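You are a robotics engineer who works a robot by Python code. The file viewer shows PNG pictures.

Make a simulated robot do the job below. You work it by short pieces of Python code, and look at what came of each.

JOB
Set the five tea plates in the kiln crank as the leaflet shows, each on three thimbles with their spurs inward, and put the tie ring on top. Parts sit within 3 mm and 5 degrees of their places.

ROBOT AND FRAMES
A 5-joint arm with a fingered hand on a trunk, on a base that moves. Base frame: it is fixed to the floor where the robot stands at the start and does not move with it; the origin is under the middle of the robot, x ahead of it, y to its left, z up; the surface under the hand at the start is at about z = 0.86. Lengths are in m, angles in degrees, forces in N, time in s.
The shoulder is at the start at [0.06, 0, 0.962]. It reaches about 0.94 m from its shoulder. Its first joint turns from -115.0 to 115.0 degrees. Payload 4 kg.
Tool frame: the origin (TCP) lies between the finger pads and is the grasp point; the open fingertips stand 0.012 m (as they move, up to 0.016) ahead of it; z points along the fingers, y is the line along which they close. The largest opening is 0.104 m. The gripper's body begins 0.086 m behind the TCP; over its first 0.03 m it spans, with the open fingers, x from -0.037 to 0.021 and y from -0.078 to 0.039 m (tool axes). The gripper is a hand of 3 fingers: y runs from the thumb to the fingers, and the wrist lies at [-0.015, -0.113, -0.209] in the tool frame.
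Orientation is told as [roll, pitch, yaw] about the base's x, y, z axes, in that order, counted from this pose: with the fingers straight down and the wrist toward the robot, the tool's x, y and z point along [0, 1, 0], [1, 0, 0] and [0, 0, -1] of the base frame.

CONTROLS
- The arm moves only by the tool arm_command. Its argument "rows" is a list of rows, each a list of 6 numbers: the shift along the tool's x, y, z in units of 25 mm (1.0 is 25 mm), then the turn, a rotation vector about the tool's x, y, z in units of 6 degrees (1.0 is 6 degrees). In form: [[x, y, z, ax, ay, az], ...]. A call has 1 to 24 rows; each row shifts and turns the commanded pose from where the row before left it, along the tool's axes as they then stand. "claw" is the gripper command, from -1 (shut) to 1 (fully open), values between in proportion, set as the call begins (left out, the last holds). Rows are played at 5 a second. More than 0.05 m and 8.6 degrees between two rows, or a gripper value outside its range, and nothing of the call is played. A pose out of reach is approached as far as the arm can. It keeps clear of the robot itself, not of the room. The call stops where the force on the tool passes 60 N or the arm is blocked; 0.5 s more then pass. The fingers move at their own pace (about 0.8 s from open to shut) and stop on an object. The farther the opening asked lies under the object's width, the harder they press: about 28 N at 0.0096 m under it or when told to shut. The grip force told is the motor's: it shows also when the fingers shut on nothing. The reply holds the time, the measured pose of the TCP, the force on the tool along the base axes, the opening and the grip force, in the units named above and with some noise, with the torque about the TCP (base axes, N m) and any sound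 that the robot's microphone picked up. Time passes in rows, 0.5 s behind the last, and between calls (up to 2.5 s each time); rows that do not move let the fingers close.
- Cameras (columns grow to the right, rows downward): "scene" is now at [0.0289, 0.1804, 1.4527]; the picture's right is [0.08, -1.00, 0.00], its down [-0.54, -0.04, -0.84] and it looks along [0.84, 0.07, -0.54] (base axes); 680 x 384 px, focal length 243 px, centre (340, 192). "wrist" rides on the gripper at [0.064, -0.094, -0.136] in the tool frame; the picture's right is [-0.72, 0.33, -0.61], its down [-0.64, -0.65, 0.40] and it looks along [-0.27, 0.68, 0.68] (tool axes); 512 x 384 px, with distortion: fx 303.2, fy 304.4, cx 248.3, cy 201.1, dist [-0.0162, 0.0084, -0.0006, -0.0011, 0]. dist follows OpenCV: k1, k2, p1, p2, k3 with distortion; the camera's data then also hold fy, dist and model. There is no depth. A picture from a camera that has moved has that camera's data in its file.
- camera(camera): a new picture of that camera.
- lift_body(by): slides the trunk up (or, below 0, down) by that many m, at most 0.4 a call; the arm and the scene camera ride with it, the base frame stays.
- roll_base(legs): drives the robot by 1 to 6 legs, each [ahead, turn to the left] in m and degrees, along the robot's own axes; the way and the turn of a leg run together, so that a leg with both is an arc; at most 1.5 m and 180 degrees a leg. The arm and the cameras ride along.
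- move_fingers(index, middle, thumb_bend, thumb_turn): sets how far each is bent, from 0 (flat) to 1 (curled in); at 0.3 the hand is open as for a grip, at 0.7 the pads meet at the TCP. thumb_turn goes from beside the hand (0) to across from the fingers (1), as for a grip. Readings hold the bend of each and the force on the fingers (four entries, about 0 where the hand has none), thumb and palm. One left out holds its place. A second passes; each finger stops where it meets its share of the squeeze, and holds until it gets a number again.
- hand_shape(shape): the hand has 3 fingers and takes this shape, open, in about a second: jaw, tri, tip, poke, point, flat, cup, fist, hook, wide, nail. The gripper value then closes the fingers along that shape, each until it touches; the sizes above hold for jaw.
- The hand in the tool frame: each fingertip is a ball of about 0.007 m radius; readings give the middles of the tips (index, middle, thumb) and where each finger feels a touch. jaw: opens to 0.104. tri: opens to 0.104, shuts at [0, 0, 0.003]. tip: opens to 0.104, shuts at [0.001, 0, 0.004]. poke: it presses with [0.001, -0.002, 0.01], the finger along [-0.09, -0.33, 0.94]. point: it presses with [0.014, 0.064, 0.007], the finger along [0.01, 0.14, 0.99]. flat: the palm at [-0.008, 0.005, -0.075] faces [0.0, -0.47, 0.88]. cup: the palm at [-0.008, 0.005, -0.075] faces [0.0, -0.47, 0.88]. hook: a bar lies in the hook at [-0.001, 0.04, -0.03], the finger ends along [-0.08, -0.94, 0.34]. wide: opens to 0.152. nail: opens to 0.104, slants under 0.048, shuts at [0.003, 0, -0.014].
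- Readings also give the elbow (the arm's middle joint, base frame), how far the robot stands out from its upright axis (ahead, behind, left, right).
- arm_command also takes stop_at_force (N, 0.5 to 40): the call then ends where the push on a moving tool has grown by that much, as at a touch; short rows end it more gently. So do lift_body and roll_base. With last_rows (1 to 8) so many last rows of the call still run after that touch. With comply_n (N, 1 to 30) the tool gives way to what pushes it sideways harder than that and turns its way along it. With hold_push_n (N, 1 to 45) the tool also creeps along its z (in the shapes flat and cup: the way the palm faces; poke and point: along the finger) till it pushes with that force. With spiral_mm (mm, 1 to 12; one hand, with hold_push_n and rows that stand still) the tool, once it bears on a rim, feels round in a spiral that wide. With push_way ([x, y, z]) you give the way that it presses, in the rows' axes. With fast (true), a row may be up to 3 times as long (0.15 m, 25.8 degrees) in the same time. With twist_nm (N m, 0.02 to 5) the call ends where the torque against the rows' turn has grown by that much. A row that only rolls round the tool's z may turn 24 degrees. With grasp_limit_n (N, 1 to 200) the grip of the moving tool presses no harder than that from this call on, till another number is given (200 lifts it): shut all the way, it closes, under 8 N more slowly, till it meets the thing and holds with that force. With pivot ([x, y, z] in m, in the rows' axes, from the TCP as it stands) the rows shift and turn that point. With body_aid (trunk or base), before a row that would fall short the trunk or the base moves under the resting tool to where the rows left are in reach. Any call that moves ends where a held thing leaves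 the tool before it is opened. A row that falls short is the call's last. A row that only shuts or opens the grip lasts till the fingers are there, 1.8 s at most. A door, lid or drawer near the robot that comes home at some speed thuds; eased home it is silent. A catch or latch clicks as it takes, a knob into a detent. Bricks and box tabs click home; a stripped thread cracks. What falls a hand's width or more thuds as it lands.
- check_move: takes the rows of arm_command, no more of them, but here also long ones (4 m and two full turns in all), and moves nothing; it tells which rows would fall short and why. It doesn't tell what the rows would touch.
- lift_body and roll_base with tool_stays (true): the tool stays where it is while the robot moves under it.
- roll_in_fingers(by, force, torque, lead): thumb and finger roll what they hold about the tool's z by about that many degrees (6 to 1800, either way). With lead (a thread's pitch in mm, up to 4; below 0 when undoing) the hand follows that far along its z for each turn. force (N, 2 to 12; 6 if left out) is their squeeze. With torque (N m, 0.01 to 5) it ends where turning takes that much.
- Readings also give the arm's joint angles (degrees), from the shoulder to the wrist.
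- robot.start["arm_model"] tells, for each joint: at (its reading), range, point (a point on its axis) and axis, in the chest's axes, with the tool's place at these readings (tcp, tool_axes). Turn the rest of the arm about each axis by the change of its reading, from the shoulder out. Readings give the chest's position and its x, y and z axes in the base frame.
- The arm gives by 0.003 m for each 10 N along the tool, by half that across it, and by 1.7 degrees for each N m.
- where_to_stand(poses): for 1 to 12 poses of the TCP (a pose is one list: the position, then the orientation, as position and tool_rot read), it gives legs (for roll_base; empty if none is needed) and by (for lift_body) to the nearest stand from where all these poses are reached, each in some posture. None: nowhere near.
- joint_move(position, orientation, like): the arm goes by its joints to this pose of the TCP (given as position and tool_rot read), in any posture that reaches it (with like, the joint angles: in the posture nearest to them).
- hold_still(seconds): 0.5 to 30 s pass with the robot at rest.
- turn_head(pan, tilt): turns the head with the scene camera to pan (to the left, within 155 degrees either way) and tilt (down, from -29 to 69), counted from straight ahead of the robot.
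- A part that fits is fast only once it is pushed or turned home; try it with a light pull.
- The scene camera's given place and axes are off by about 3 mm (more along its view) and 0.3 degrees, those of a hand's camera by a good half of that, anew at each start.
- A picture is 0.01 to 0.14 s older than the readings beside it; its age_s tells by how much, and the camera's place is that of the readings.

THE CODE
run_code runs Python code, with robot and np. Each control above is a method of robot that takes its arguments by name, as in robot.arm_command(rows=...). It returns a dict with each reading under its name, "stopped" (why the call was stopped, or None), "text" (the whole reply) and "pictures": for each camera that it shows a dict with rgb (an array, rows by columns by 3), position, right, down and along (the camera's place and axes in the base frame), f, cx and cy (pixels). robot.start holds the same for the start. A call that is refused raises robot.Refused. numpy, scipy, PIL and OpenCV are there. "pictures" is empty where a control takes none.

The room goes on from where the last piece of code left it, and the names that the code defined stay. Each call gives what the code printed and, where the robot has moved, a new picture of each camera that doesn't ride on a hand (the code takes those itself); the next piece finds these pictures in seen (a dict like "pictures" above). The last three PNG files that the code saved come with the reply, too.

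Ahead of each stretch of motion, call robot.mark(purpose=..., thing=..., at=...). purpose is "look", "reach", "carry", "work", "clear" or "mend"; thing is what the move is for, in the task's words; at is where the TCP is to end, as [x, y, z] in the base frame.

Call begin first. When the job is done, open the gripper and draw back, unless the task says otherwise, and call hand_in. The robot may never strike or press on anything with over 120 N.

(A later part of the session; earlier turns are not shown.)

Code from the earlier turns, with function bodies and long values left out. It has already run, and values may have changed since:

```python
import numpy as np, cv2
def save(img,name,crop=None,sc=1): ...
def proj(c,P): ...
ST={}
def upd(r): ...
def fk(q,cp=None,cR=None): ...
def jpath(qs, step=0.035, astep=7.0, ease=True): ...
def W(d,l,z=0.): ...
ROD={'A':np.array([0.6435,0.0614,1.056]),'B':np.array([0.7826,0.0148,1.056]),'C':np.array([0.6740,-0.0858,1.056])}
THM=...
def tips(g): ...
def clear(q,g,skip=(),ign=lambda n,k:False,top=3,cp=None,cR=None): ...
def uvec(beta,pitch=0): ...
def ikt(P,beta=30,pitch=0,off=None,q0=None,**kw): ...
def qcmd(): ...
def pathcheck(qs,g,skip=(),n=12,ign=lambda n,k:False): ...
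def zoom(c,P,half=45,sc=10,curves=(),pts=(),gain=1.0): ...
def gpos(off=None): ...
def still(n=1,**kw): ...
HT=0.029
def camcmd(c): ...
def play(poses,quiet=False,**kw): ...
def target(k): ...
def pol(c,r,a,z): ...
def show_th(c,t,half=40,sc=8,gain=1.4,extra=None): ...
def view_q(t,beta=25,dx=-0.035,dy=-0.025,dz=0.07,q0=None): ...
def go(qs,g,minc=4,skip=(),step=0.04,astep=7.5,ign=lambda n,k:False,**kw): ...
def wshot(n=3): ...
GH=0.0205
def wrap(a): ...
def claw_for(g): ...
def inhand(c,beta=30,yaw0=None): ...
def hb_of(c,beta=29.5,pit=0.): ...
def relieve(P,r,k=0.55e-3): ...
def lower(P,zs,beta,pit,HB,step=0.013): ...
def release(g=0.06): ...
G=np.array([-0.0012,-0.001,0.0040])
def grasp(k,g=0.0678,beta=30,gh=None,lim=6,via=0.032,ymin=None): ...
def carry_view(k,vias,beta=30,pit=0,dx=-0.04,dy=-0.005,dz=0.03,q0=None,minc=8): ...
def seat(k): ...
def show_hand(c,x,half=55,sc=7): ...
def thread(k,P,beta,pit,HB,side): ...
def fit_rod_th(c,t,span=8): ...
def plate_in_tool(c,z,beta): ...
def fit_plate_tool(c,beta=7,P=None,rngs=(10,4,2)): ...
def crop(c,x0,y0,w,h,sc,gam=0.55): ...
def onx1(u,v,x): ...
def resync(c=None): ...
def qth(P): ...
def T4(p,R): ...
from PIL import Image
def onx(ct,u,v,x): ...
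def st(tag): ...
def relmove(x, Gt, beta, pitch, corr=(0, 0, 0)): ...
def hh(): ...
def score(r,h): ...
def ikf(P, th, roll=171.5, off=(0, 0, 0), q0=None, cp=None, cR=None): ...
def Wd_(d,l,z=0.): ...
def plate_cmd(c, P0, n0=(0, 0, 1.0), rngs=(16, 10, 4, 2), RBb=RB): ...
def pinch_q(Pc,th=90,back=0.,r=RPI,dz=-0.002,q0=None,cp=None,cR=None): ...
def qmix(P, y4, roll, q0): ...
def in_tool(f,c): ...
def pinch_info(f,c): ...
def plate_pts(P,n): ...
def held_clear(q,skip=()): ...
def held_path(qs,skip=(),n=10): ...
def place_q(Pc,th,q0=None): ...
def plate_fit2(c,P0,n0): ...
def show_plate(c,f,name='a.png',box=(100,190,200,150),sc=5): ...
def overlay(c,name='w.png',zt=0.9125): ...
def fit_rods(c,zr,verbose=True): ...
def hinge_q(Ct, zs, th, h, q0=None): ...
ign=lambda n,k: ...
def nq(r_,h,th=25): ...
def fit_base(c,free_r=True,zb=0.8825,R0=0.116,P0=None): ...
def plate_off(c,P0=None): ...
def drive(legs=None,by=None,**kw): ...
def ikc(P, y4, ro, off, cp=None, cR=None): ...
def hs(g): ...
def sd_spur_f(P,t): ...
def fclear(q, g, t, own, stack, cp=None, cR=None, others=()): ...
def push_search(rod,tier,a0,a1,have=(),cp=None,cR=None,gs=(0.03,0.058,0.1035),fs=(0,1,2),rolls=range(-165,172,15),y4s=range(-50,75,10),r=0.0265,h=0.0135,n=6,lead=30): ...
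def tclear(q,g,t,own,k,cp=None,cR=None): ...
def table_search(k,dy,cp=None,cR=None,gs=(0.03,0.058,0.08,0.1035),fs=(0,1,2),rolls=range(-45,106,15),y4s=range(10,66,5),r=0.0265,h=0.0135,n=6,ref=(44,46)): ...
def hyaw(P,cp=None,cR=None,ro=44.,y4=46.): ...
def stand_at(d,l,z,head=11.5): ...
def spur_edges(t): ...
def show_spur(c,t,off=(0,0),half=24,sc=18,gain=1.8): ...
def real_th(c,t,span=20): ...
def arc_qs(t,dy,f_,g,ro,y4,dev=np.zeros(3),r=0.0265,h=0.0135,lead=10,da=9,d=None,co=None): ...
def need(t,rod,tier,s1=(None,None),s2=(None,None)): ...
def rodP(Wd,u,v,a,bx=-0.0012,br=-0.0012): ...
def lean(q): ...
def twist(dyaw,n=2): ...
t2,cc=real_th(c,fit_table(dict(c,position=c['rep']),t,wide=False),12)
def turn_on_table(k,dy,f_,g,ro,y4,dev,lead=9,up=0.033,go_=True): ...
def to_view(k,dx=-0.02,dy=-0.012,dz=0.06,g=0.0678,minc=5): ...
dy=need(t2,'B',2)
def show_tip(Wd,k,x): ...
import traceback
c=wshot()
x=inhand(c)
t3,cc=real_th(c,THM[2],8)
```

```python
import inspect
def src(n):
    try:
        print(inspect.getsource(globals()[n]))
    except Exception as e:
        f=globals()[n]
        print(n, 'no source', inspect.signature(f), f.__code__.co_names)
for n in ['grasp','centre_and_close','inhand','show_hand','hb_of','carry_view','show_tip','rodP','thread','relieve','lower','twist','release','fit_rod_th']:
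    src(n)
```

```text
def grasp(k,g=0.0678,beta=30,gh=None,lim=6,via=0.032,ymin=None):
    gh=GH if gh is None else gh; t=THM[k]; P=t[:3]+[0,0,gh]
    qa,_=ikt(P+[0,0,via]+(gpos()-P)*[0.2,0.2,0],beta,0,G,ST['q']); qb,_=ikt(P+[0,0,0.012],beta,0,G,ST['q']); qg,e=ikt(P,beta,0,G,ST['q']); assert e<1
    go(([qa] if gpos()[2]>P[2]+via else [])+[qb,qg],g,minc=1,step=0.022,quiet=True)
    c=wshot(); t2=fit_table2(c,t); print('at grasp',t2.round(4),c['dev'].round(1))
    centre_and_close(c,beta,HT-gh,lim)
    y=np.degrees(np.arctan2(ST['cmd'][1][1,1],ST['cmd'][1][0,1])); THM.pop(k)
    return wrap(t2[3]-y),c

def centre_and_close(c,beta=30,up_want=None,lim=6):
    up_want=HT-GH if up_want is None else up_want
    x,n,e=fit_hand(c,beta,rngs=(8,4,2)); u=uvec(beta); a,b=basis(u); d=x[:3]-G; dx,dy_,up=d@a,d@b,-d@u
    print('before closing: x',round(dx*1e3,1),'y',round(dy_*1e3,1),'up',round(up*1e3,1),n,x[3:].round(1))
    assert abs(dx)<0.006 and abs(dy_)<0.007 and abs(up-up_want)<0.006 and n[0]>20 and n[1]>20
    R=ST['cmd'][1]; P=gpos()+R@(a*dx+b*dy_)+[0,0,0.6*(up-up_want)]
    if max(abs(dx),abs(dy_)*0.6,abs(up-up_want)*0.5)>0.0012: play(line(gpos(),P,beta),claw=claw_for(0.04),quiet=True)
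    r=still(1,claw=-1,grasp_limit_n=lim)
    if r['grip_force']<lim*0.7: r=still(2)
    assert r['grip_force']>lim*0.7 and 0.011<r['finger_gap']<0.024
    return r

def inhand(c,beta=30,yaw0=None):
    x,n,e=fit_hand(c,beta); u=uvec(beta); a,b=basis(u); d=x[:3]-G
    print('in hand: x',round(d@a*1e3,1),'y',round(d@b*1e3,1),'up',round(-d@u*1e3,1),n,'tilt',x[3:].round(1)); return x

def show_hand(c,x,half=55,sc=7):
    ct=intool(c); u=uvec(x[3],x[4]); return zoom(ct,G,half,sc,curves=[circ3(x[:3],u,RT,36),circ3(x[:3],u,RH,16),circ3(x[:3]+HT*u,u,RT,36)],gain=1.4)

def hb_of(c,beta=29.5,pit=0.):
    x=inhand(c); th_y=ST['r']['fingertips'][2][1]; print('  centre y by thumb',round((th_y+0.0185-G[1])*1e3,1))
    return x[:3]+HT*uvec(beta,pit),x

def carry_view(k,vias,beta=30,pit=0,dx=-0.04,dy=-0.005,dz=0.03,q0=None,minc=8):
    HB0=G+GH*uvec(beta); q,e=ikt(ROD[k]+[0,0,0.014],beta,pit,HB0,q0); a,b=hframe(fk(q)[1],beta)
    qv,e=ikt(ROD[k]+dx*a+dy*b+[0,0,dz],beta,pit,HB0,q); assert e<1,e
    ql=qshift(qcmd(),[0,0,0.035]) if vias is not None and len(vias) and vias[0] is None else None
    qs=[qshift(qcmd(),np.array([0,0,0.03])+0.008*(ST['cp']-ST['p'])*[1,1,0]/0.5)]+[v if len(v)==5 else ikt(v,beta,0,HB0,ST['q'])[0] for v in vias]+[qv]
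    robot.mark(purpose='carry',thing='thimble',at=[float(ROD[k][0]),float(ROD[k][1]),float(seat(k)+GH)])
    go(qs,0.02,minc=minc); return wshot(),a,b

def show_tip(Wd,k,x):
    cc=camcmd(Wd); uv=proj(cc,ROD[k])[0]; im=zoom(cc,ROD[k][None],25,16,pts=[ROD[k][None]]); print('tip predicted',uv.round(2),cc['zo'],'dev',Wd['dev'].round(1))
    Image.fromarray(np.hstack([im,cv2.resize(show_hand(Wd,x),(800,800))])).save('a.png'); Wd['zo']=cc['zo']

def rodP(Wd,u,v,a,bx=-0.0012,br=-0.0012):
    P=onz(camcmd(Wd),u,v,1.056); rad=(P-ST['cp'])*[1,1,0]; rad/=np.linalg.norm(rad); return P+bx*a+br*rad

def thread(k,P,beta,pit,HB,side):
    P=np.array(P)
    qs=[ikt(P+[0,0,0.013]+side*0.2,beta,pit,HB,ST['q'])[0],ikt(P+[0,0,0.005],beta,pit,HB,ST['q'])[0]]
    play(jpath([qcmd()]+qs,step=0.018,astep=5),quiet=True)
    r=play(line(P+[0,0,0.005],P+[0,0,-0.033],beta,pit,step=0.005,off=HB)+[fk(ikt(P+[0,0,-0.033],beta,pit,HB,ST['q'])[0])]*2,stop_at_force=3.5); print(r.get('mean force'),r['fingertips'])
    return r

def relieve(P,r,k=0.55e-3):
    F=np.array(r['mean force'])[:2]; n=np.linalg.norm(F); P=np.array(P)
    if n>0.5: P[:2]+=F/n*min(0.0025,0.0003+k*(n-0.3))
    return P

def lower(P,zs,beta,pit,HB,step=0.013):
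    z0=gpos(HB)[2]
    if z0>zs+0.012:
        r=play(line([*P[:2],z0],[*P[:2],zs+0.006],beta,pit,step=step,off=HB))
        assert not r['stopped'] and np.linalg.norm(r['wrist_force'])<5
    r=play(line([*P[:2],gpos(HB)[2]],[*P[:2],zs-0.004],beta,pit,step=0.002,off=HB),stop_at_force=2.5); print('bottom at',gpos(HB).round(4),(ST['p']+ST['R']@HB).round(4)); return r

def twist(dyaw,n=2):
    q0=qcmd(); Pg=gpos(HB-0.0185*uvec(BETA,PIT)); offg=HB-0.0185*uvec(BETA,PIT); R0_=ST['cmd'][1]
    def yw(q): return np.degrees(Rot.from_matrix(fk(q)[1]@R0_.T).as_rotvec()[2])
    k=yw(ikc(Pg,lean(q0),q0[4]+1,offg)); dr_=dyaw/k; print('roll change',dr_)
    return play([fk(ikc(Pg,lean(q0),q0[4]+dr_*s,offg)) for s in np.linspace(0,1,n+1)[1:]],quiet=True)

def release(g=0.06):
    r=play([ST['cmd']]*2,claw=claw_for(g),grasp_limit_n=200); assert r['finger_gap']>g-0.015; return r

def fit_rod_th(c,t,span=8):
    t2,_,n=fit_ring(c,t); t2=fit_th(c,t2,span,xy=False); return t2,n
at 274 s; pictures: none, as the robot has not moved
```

```python
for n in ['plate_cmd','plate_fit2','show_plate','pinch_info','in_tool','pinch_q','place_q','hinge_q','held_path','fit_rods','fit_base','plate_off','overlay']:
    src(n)
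c=wshot(); x=inhand(c); Image.fromarray(show_hand(c,x)).save('a.png'); save(c,'b.png') if False else None
print(ST['r']['text'])
```

```text
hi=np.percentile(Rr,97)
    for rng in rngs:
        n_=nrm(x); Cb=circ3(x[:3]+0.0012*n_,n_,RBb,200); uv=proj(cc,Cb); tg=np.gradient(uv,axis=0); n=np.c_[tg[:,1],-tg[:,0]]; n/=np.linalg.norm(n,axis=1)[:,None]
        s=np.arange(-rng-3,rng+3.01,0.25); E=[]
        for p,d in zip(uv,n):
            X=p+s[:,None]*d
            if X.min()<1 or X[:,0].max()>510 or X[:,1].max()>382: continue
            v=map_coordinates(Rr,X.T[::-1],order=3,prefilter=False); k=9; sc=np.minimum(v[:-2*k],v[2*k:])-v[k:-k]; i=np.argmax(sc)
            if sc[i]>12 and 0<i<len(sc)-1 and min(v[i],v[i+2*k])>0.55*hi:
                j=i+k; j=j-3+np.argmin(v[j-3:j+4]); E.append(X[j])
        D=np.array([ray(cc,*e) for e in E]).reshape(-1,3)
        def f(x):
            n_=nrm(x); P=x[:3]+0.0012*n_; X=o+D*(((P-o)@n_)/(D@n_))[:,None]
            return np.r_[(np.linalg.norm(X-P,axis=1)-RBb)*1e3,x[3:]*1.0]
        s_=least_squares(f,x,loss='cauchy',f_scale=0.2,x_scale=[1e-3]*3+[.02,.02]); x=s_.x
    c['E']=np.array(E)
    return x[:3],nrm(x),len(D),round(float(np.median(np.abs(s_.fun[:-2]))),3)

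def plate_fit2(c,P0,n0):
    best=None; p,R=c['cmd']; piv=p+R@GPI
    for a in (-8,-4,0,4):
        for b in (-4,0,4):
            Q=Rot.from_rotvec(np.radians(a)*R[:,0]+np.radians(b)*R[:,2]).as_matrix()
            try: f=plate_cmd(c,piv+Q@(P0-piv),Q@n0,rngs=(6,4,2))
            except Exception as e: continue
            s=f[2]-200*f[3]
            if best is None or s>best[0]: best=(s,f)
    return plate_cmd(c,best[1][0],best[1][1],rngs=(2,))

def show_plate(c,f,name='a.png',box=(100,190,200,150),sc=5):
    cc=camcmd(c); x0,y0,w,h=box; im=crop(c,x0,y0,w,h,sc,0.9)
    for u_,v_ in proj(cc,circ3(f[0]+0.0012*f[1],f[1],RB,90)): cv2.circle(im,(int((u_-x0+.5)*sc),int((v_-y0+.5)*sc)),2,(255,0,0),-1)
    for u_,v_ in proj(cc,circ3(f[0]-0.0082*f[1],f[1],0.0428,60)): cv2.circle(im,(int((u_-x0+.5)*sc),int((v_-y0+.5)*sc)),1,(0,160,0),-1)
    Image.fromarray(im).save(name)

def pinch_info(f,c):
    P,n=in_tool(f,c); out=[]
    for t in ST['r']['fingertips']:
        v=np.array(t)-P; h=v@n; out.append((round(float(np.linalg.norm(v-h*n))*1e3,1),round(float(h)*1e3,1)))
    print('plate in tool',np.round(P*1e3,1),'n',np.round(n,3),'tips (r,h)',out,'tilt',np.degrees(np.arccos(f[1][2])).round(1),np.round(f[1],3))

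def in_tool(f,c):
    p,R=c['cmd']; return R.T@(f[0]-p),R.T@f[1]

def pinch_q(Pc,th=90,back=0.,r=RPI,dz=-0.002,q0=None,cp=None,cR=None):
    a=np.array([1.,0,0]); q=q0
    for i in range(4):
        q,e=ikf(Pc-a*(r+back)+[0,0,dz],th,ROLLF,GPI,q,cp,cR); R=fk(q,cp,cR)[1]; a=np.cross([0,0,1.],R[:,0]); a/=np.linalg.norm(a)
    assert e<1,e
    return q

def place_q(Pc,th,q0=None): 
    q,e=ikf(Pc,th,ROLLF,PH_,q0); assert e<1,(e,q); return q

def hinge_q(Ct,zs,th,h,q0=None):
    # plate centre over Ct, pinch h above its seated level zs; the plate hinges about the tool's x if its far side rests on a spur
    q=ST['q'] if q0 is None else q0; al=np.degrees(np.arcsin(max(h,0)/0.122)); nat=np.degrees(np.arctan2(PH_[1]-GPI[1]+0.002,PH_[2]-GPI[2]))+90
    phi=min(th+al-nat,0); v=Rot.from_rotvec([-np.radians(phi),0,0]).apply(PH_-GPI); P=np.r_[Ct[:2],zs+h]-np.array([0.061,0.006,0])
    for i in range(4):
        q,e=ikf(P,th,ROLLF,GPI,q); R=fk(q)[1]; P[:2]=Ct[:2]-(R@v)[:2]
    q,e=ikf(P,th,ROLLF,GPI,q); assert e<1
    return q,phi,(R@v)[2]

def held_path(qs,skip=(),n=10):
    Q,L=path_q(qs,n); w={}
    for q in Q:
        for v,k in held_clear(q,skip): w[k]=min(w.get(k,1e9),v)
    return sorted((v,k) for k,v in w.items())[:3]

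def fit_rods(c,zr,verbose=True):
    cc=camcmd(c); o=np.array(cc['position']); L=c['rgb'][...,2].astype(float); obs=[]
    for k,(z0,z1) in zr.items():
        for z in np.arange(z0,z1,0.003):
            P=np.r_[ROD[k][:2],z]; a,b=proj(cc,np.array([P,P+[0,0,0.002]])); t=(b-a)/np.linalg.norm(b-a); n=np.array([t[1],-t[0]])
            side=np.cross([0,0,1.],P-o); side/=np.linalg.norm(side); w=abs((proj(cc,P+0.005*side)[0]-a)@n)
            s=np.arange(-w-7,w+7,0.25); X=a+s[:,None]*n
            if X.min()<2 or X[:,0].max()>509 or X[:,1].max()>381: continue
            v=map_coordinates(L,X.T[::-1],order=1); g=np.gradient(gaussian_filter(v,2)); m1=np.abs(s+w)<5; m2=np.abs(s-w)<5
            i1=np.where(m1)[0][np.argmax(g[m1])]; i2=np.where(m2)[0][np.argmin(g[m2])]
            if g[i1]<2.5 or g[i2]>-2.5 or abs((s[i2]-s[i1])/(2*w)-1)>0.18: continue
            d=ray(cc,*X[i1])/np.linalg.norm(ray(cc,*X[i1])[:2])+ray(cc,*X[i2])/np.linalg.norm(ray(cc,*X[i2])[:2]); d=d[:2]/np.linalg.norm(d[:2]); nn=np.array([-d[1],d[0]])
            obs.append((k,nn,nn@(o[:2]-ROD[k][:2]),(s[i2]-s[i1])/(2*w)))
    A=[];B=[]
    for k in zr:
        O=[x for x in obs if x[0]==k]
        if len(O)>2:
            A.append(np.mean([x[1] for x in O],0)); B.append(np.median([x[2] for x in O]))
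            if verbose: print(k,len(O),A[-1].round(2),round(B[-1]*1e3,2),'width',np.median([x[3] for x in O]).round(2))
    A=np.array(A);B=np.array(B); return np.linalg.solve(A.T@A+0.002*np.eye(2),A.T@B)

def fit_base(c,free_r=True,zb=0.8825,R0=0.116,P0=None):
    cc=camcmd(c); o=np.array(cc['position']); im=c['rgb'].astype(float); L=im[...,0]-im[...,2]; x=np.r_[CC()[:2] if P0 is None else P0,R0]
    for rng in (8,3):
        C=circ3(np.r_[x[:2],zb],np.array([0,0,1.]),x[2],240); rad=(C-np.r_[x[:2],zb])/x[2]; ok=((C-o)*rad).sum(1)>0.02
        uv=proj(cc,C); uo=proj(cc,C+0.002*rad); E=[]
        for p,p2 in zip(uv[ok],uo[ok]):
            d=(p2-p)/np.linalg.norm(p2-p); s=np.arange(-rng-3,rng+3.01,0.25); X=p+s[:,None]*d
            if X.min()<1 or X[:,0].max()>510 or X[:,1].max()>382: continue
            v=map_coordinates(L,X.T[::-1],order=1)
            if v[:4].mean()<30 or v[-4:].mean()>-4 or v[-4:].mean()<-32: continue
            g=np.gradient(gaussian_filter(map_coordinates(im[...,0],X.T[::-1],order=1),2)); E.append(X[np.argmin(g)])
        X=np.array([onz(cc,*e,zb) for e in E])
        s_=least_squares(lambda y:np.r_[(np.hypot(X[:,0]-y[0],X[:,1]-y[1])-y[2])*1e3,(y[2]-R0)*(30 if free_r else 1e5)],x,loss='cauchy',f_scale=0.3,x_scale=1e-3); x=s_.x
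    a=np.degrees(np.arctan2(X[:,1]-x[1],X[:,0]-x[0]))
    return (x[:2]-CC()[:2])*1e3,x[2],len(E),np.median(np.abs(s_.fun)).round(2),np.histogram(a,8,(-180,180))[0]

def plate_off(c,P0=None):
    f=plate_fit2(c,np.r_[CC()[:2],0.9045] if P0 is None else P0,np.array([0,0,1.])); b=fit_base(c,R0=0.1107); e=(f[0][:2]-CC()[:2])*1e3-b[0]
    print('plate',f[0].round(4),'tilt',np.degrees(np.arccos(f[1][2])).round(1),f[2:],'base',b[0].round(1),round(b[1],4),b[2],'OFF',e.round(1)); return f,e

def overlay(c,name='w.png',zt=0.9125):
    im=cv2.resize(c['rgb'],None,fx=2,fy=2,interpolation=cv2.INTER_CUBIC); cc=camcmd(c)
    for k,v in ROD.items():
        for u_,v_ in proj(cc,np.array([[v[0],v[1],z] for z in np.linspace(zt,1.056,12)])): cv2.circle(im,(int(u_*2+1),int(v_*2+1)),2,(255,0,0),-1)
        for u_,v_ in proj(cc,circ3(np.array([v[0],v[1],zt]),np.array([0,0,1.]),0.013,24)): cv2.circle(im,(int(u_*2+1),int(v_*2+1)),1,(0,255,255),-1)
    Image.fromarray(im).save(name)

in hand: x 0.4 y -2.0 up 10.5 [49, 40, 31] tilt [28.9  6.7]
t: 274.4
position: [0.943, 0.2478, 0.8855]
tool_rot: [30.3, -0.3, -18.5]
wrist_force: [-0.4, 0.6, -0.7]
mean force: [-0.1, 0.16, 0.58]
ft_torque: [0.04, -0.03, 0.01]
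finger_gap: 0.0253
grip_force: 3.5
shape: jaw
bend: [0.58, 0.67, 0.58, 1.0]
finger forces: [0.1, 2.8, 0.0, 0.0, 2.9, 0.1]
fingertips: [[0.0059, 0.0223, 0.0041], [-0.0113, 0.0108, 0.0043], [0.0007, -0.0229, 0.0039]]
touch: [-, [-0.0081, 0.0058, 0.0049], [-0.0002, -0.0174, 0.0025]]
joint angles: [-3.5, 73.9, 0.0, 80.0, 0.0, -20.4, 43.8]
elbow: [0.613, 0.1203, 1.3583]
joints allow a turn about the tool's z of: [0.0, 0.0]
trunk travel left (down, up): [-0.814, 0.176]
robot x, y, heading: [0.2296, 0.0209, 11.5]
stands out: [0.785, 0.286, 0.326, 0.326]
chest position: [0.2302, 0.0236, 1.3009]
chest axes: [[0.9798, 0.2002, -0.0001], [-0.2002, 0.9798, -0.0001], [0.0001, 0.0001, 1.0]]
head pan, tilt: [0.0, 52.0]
at 274 s; pictures: a.png
```

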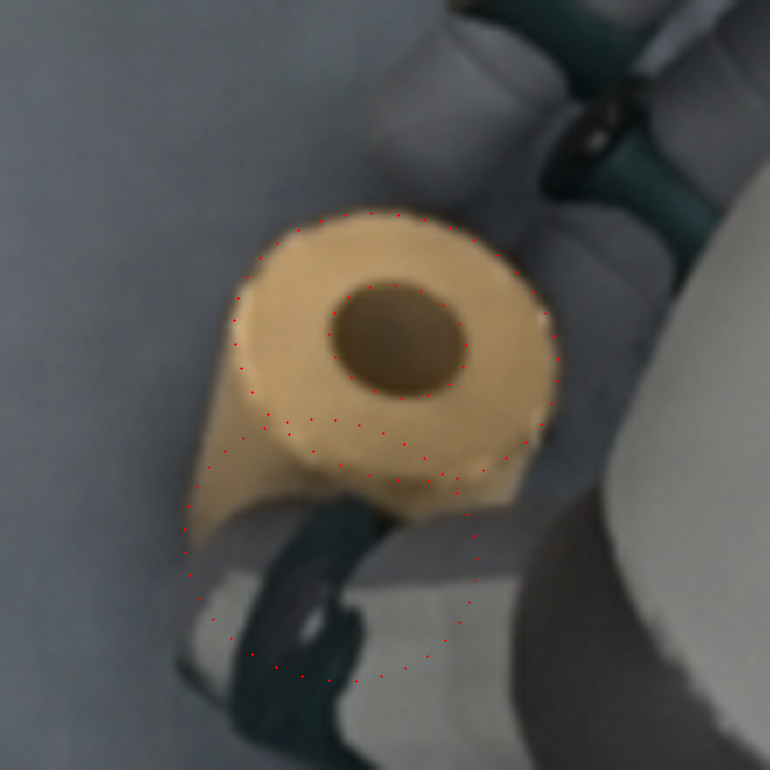

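```python
robot.mark(purpose='reach',thing='thimble',at=[0.943,0.248,0.8855])
r=still(2,claw=-1,grasp_limit_n=7.5); st('close')
c=wshot(); x=inhand(c); Image.fromarray(show_hand(c,x)).save('a.png')
```

```text
t 275.1 p [0.943, 0.2479, 0.8858] rot [30.3, -0.3, -18.5] F [0.1, -0.2, 1.6] gap 0.0227 grip 5.7 stop None
close t 275.1 p [0.943, 0.2479, 0.8858] F [0.1, -0.2, 1.6] Fm [-0.07, -0.21, 0.41] gap 0.0227 ff [0.1, 4.2] 4.5 tips [[6.4, 20.6, 2.5], [-10.3, 10.6, 4.6], [0.7, -21.5, 3.0]] rel [None, [1.8, -4.2, 0.8], [-0.1, 6.8, 0.8]] None
in hand: x 0.7 y -1.1 up 9.7 [51, 40, 30] tilt [28.9  6.2]
at 275 s; pictures: scene, a.png
```

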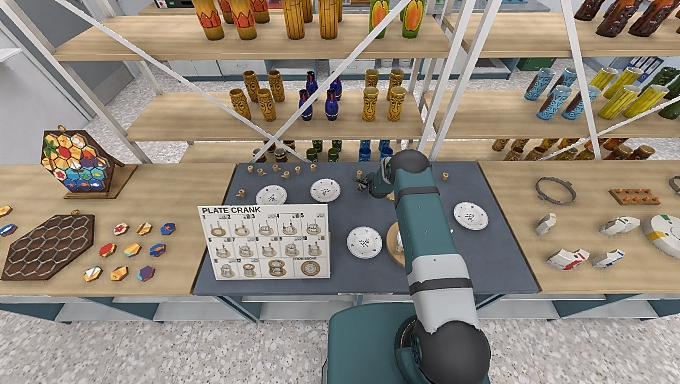

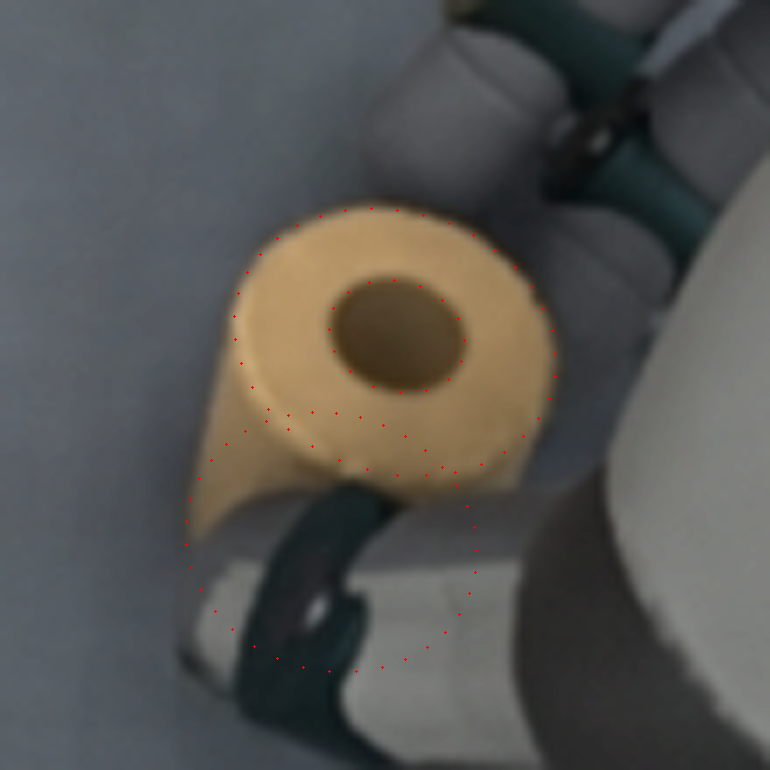

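```python
r=upd(robot.move_fingers(index=0.66)); st('index'); print(r['bend'],r['grip_force'])
c=wshot(); x=inhand(c); Image.fromarray(show_hand(c,x)).save('a.png')
```

```text
index t 276.0 p [0.943, 0.2479, 0.8858] F [0.0, -0.1, 0.6] Fm [-0.01, -0.15, 0.84] gap 0.0229 ff [0.4, 4.1] 4.7 tips [[7.0, 15.0, 3.3], [-11.0, 11.3, 4.0], [0.7, -21.5, 3.0]] rel [[-2.5, -5.7, -1.3], [1.6, -3.8, 2.0], [-0.9, 4.3, 0.3]] None
[0.65, 0.67, 0.6, 1.0] 4.8
in hand: x 0.6 y -1.9 up 10.4 [55, 40, 29] tilt [29.   6.1]
at 276 s; pictures: scene, a.png
```

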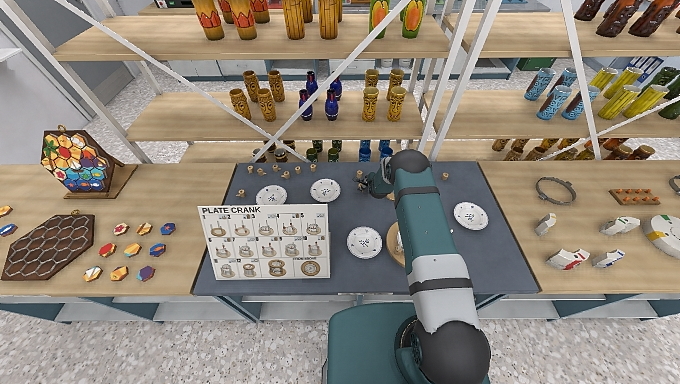

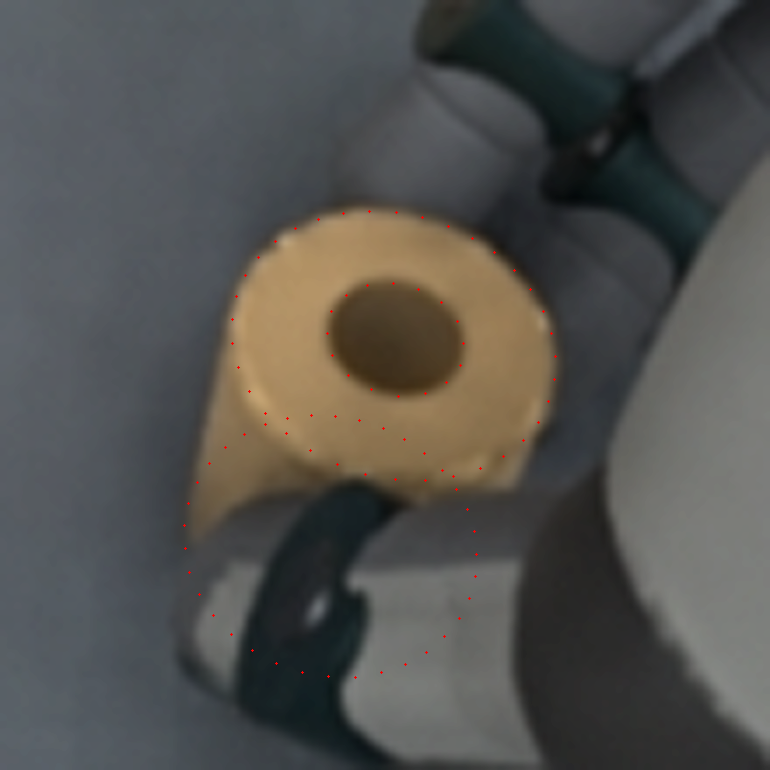

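```python
r=upd(robot.move_fingers(index=0.70)); st('index'); print(r['bend'],r['grip_force'])
assert r['finger forces'][0]>0.8 and r['finger forces'][1]>1
t2=THM.pop(2)
Wd,a,b=carry_view('B',[W(0.93,0.01,0.985),W(0.84,-0.09,1.075)],q0=np.array([14,30,130,-25,44.])); st('view')
HB,x=hb_of(Wd); show_tip(Wd,'B',x)
```

```text
index t 276.9 p [0.9431, 0.2479, 0.8858] F [0.0, 1.0, 1.1] Fm [-0.04, -0.12, 0.64] gap 0.0221 ff [1.7, 3.6] 5.5 tips [[7.0, 13.9, 4.3], [-11.0, 11.3, 4.0], [-0.2, -23.0, 2.6]] rel [[-1.0, -6.4, -0.4], [1.8, -5.8, 1.6], [-0.6, 5.5, -0.1]] None
[0.65, 0.67, 0.6, 1.0] 5.5
clear [(8.8, 'table', 'm0'), (39.4, 'rodB', 'm0'), (41.4, 'th3', 'i1'), (43.7, 'sp3', 'i0')]
t 279.9 p [0.7567, -0.0149, 1.1113] rot [30.0, -0.2, -44.0] F [-0.3, -0.9, -0.2] gap 0.0221 grip 4.9 stop None
view t 279.9 p [0.7567, -0.0149, 1.1113] F [-0.3, -0.9, -0.2] Fm None gap 0.0221 ff [1.6, 3.5] 5.2 tips [[6.6, 12.9, 3.9], [-11.0, 11.3, 4.0], [-0.2, -23.0, 2.6]] rel [[-0.3, -5.5, -1.0], [1.8, -5.5, 0.6], [-0.2, 6.2, 0.4]] None
in hand: x 0.8 y -2.3 up 9.9 [53, 40, 30] tilt [30.6  6.7]
  centre y by thumb -3.5
tip predicted [174.63 278.01] (149, 253, 16) dev [ 0.8 -2.5 -1.8]
at 280 s; pictures: scene, a.png
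```

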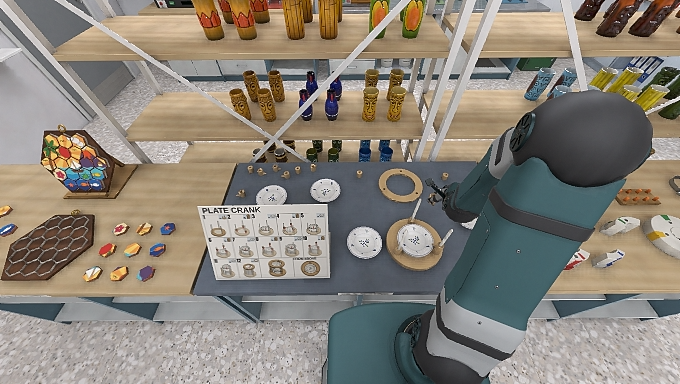

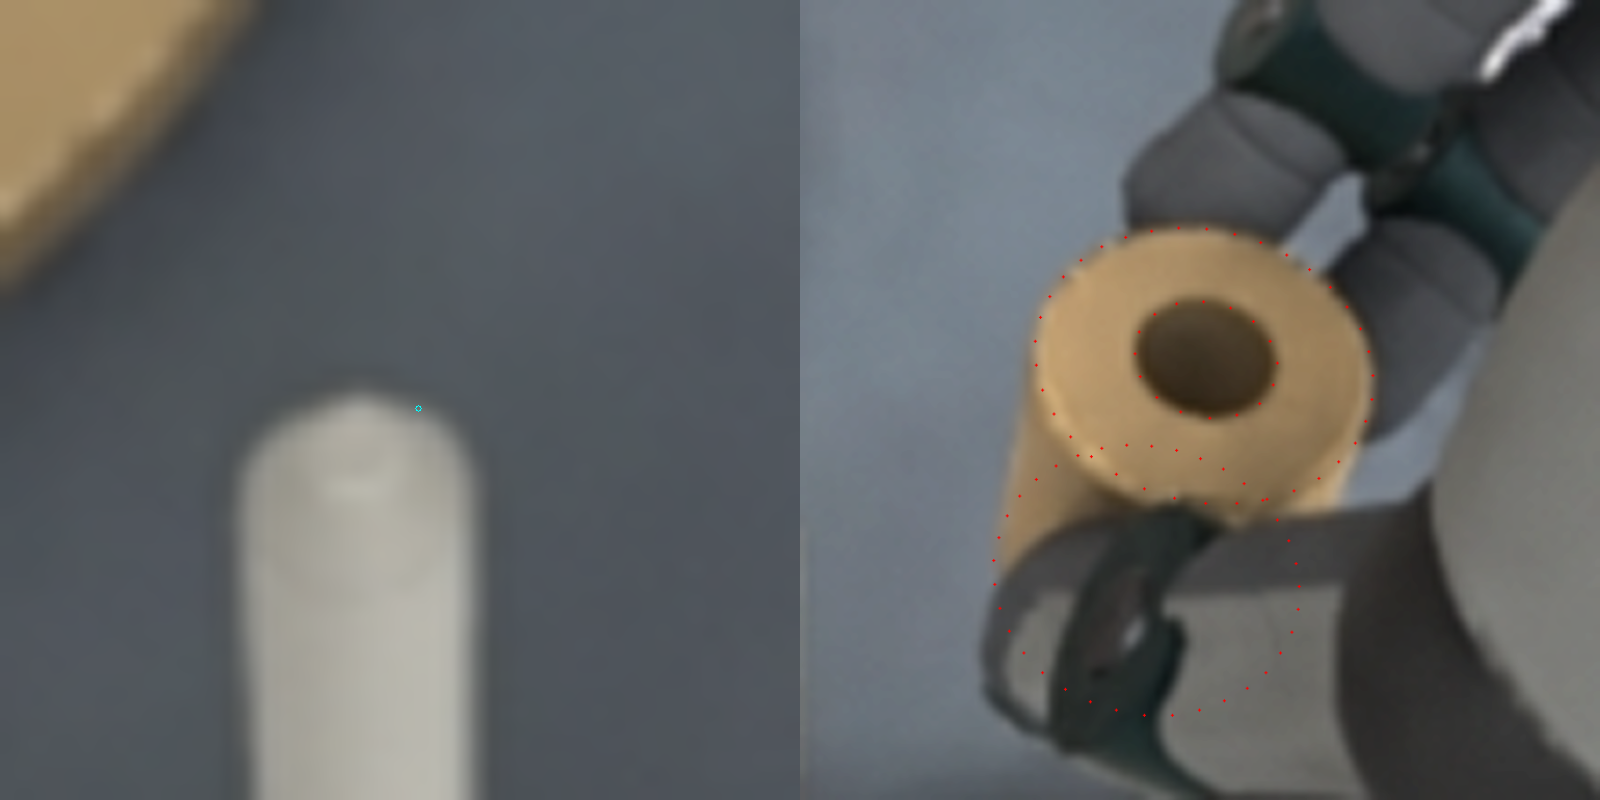

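```python
P=rodP(Wd,171.0,278.0,a,br=0); print(P,P-ROD['B'])
BETA,PIT=30.2,3.0; HB=x[:3]+HT*uvec(BETA,PIT)
r=thread('B',P,BETA,PIT,HB,-0.02*a); st('thread')
```

```text
[0.78346509 0.01888827 1.056     ] [6.50867408e-05 1.48826693e-03 0.00000000e+00]
t 283.3 p [0.7873, 0.0135, 1.0457] rot [30.3, -3.1, -38.8] F [-1.0, 0.1, 0.1] gap 0.022 grip 4.7 stop None
[-0.36, 0.1, -0.45] [[0.0066, 0.0129, 0.0039], [-0.0117, 0.01, 0.0043], [-0.0002, -0.023, 0.0026]]
thread t 283.3 p [0.7873, 0.0135, 1.0457] F [-1.0, 0.1, 0.1] Fm [-0.36, 0.1, -0.45] gap 0.022 ff [1.5, 3.7] 5.6 tips [[6.6, 12.9, 3.9], [-11.7, 10.0, 4.3], [-0.2, -23.0, 2.6]] rel [[-1.0, -5.1, -1.3], [3.0, -4.2, 0.2], [-0.5, 5.6, 0.9]] None
at 283 s; pictures: scene
```

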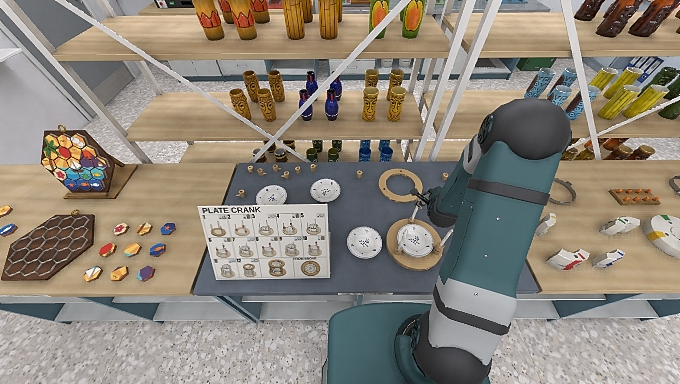

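```python
P=relieve(P,r); zs=seat('B'); print(zs)
qe,_=ikt([*P[:2],zs],BETA,PIT,HB,ST['q']); print(pathcheck([qcmd(),qe],0.022), clear(qe,0.06,top=5))
r=lower(P,zs,BETA,PIT,HB); st('low')
c=wshot(); x=inhand(c); Image.fromarray(np.hstack([cv2.resize(c['rgb'],None,fx=2,fy=2,interpolation=cv2.INTER_CUBIC),cv2.resize(show_hand(c,x),(768,768))])).save('a.png')
```

```text
0.9125
[(0.9, 'rodB', 't0'), (10.8, 'th6', 'm0'), (21.5, 'rodA', 'roll'), (24.1, 'pl2', 't0')] [(18.7, 'rodB', 'i2'), (20.8, 'th6', 't0'), (21.5, 'rodA', 'roll'), (22.4, 'pl2', 't0'), (26.0, 'rodC', 'roll')]
t 285.5 p [0.7867, 0.014, 0.9401] rot [30.3, -3.1, -38.6] F [-2.0, 0.6, 0.0] gap 0.0221 grip 5.2 stop None
t 286.9 p [0.7876, 0.0141, 0.9366] rot [30.2, -3.1, -38.6] F [-0.4, -0.7, 0.2] gap 0.0221 grip 5.3 stop stopped in row 5: the force on the tool changed by as much as was asked; the commanded pose now lies on the row's line, as far along as the tool got
bottom at [0.7835 0.0189 0.9132] [0.7859 0.0177 0.9132]
low t 286.9 p [0.7876, 0.0141, 0.9366] F [-0.4, -0.7, 0.2] Fm None gap 0.0221 ff [1.4, 4.0] 5.3 tips [[6.6, 12.9, 3.9], [-11.7, 10.0, 4.3], [0.1, -23.7, 3.1]] rel [[-1.1, -5.8, -0.4], [2.9, -3.2, 0.9], [-2.0, 6.1, -0.1]] stopped in row 5: the force on the tool changed by as much as was asked; the commanded pose now lies on the row's line, as far along as the tool got
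in hand: x 3.9 y -12.3 up 20.5 [24, 7, 12] tilt [65.7 -3.1]
at 287 s; pictures: scene, a.png
```

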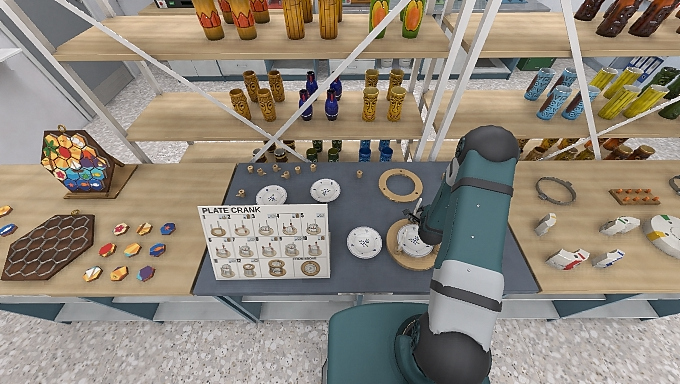

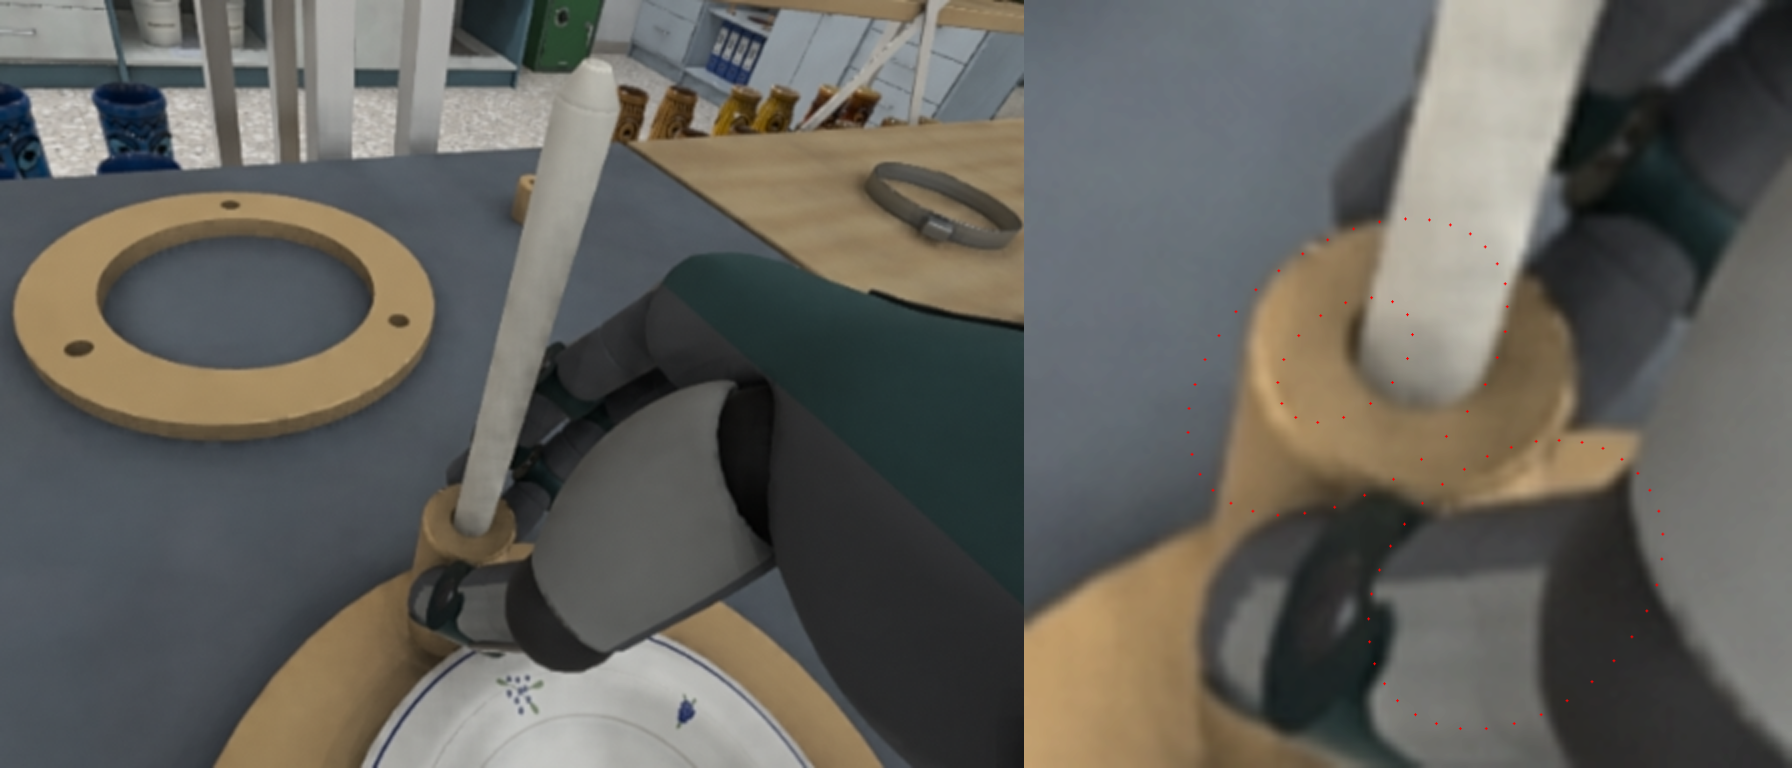

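```python
THM[2]=np.r_[ROD['B'][:2],0.9125,193.9]
robot.mark(purpose='clear',thing='thimble',at=[0.76,0.0,1.08])
release(0.0678); c=wshot(); 
t,n=fit_rod_th(c,THM[2],12); print(t,n,target('B')%360)
Image.fromarray(np.hstack([cv2.resize(c['rgb'],None,fx=2,fy=2,interpolation=cv2.INTER_CUBIC),cv2.resize(show_spur(c,t,half=32,sc=12),(768,768))])).save('a.png')
```

```text
t 288.3 p [0.7877, 0.0141, 0.9366] rot [30.2, -3.1, -38.6] F [0.1, 0.1, 0.2] gap 0.0639 grip 0.0 stop None
[7.84090471e-01 1.80451825e-02 9.12500000e-01 1.82900000e+02] 32 191.97168240244798
at 288 s; pictures: scene, a.png
```

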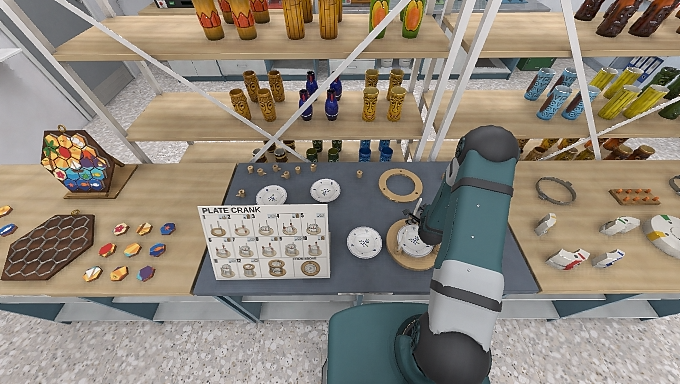

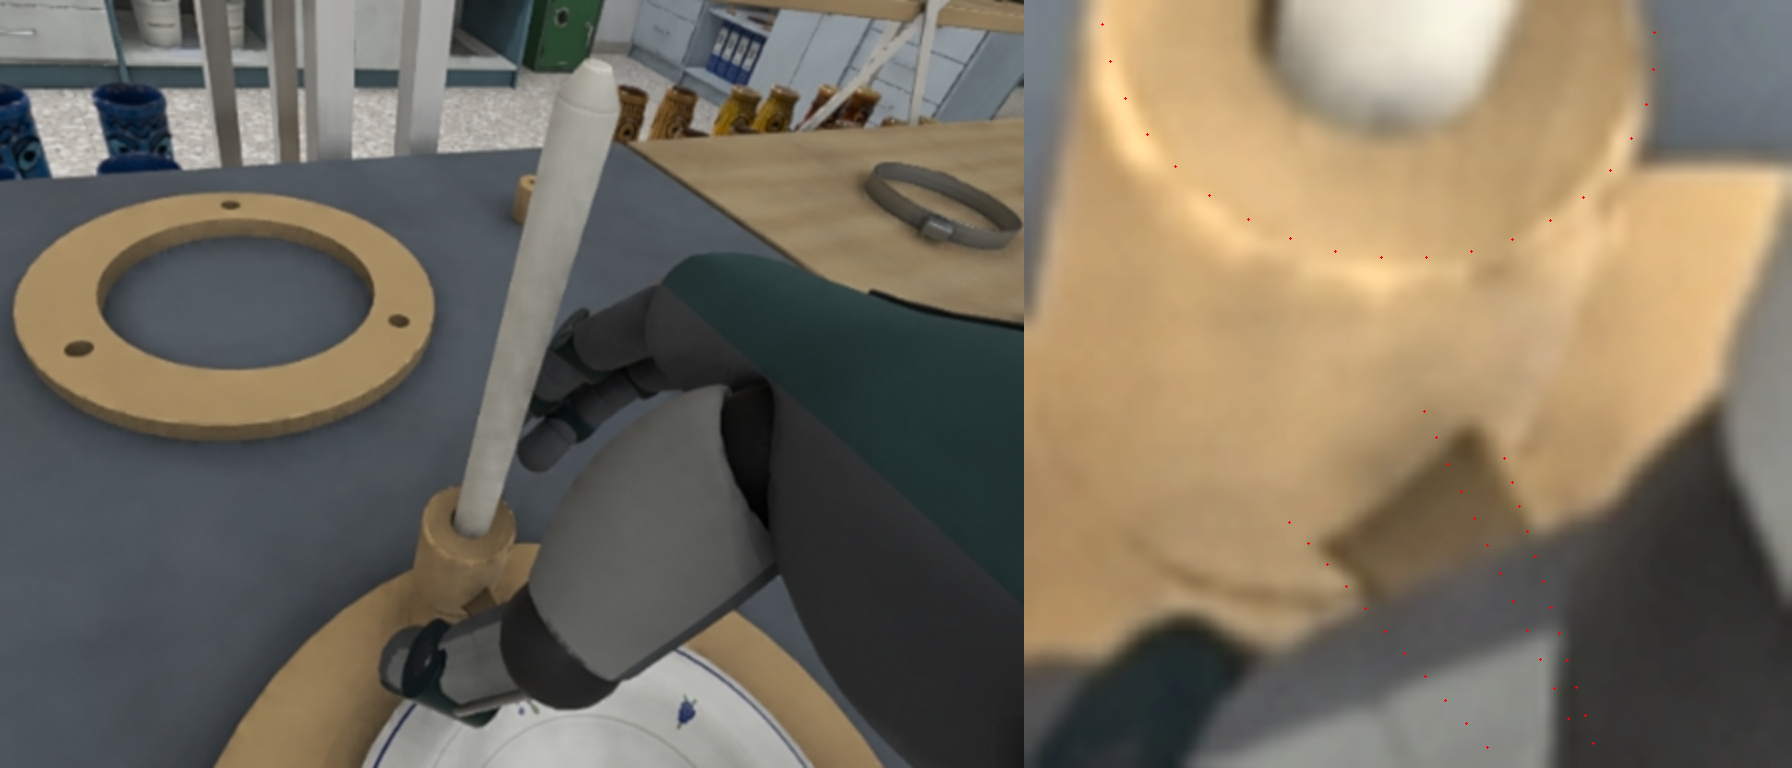

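```python
P0=gpos(); q1=ikt(P0+[0,0,0.015]-0.008*a,BETA,PIT,G,ST['q'])[0]; q2=ikt(P0+[0,0,0.045]-0.03*a,BETA,PIT,G,q1)[0]
r=go([q1,q2],0.0678,minc=3,step=0.025); c=wshot()
t,n=fit_rod_th(c,THM[2],12); print(t,n,target('B')%360)
Image.fromarray(np.hstack([cv2.resize(c['rgb'],None,fx=2,fy=2,interpolation=cv2.INTER_CUBIC),cv2.resize(show_spur(c,t,half=28,sc=12),(768,768))])).save('a.png')
```

```text
clear [(16.6, 'th2', 't0'), (18.7, 'rodB', 'i2'), (19.5, 'rodC', 'roll'), (21.4, 'sp2', 't0')]
t 289.5 p [0.768, -0.0096, 0.982] rot [30.3, -3.1, -41.6] F [0.2, 0.7, 0.9] gap 0.0638 grip 0.0 stop None
[7.83952707e-01 1.89638439e-02 9.12500000e-01 1.91860466e+02] 30 191.97168240244798
at 290 s; pictures: scene, a.png
```

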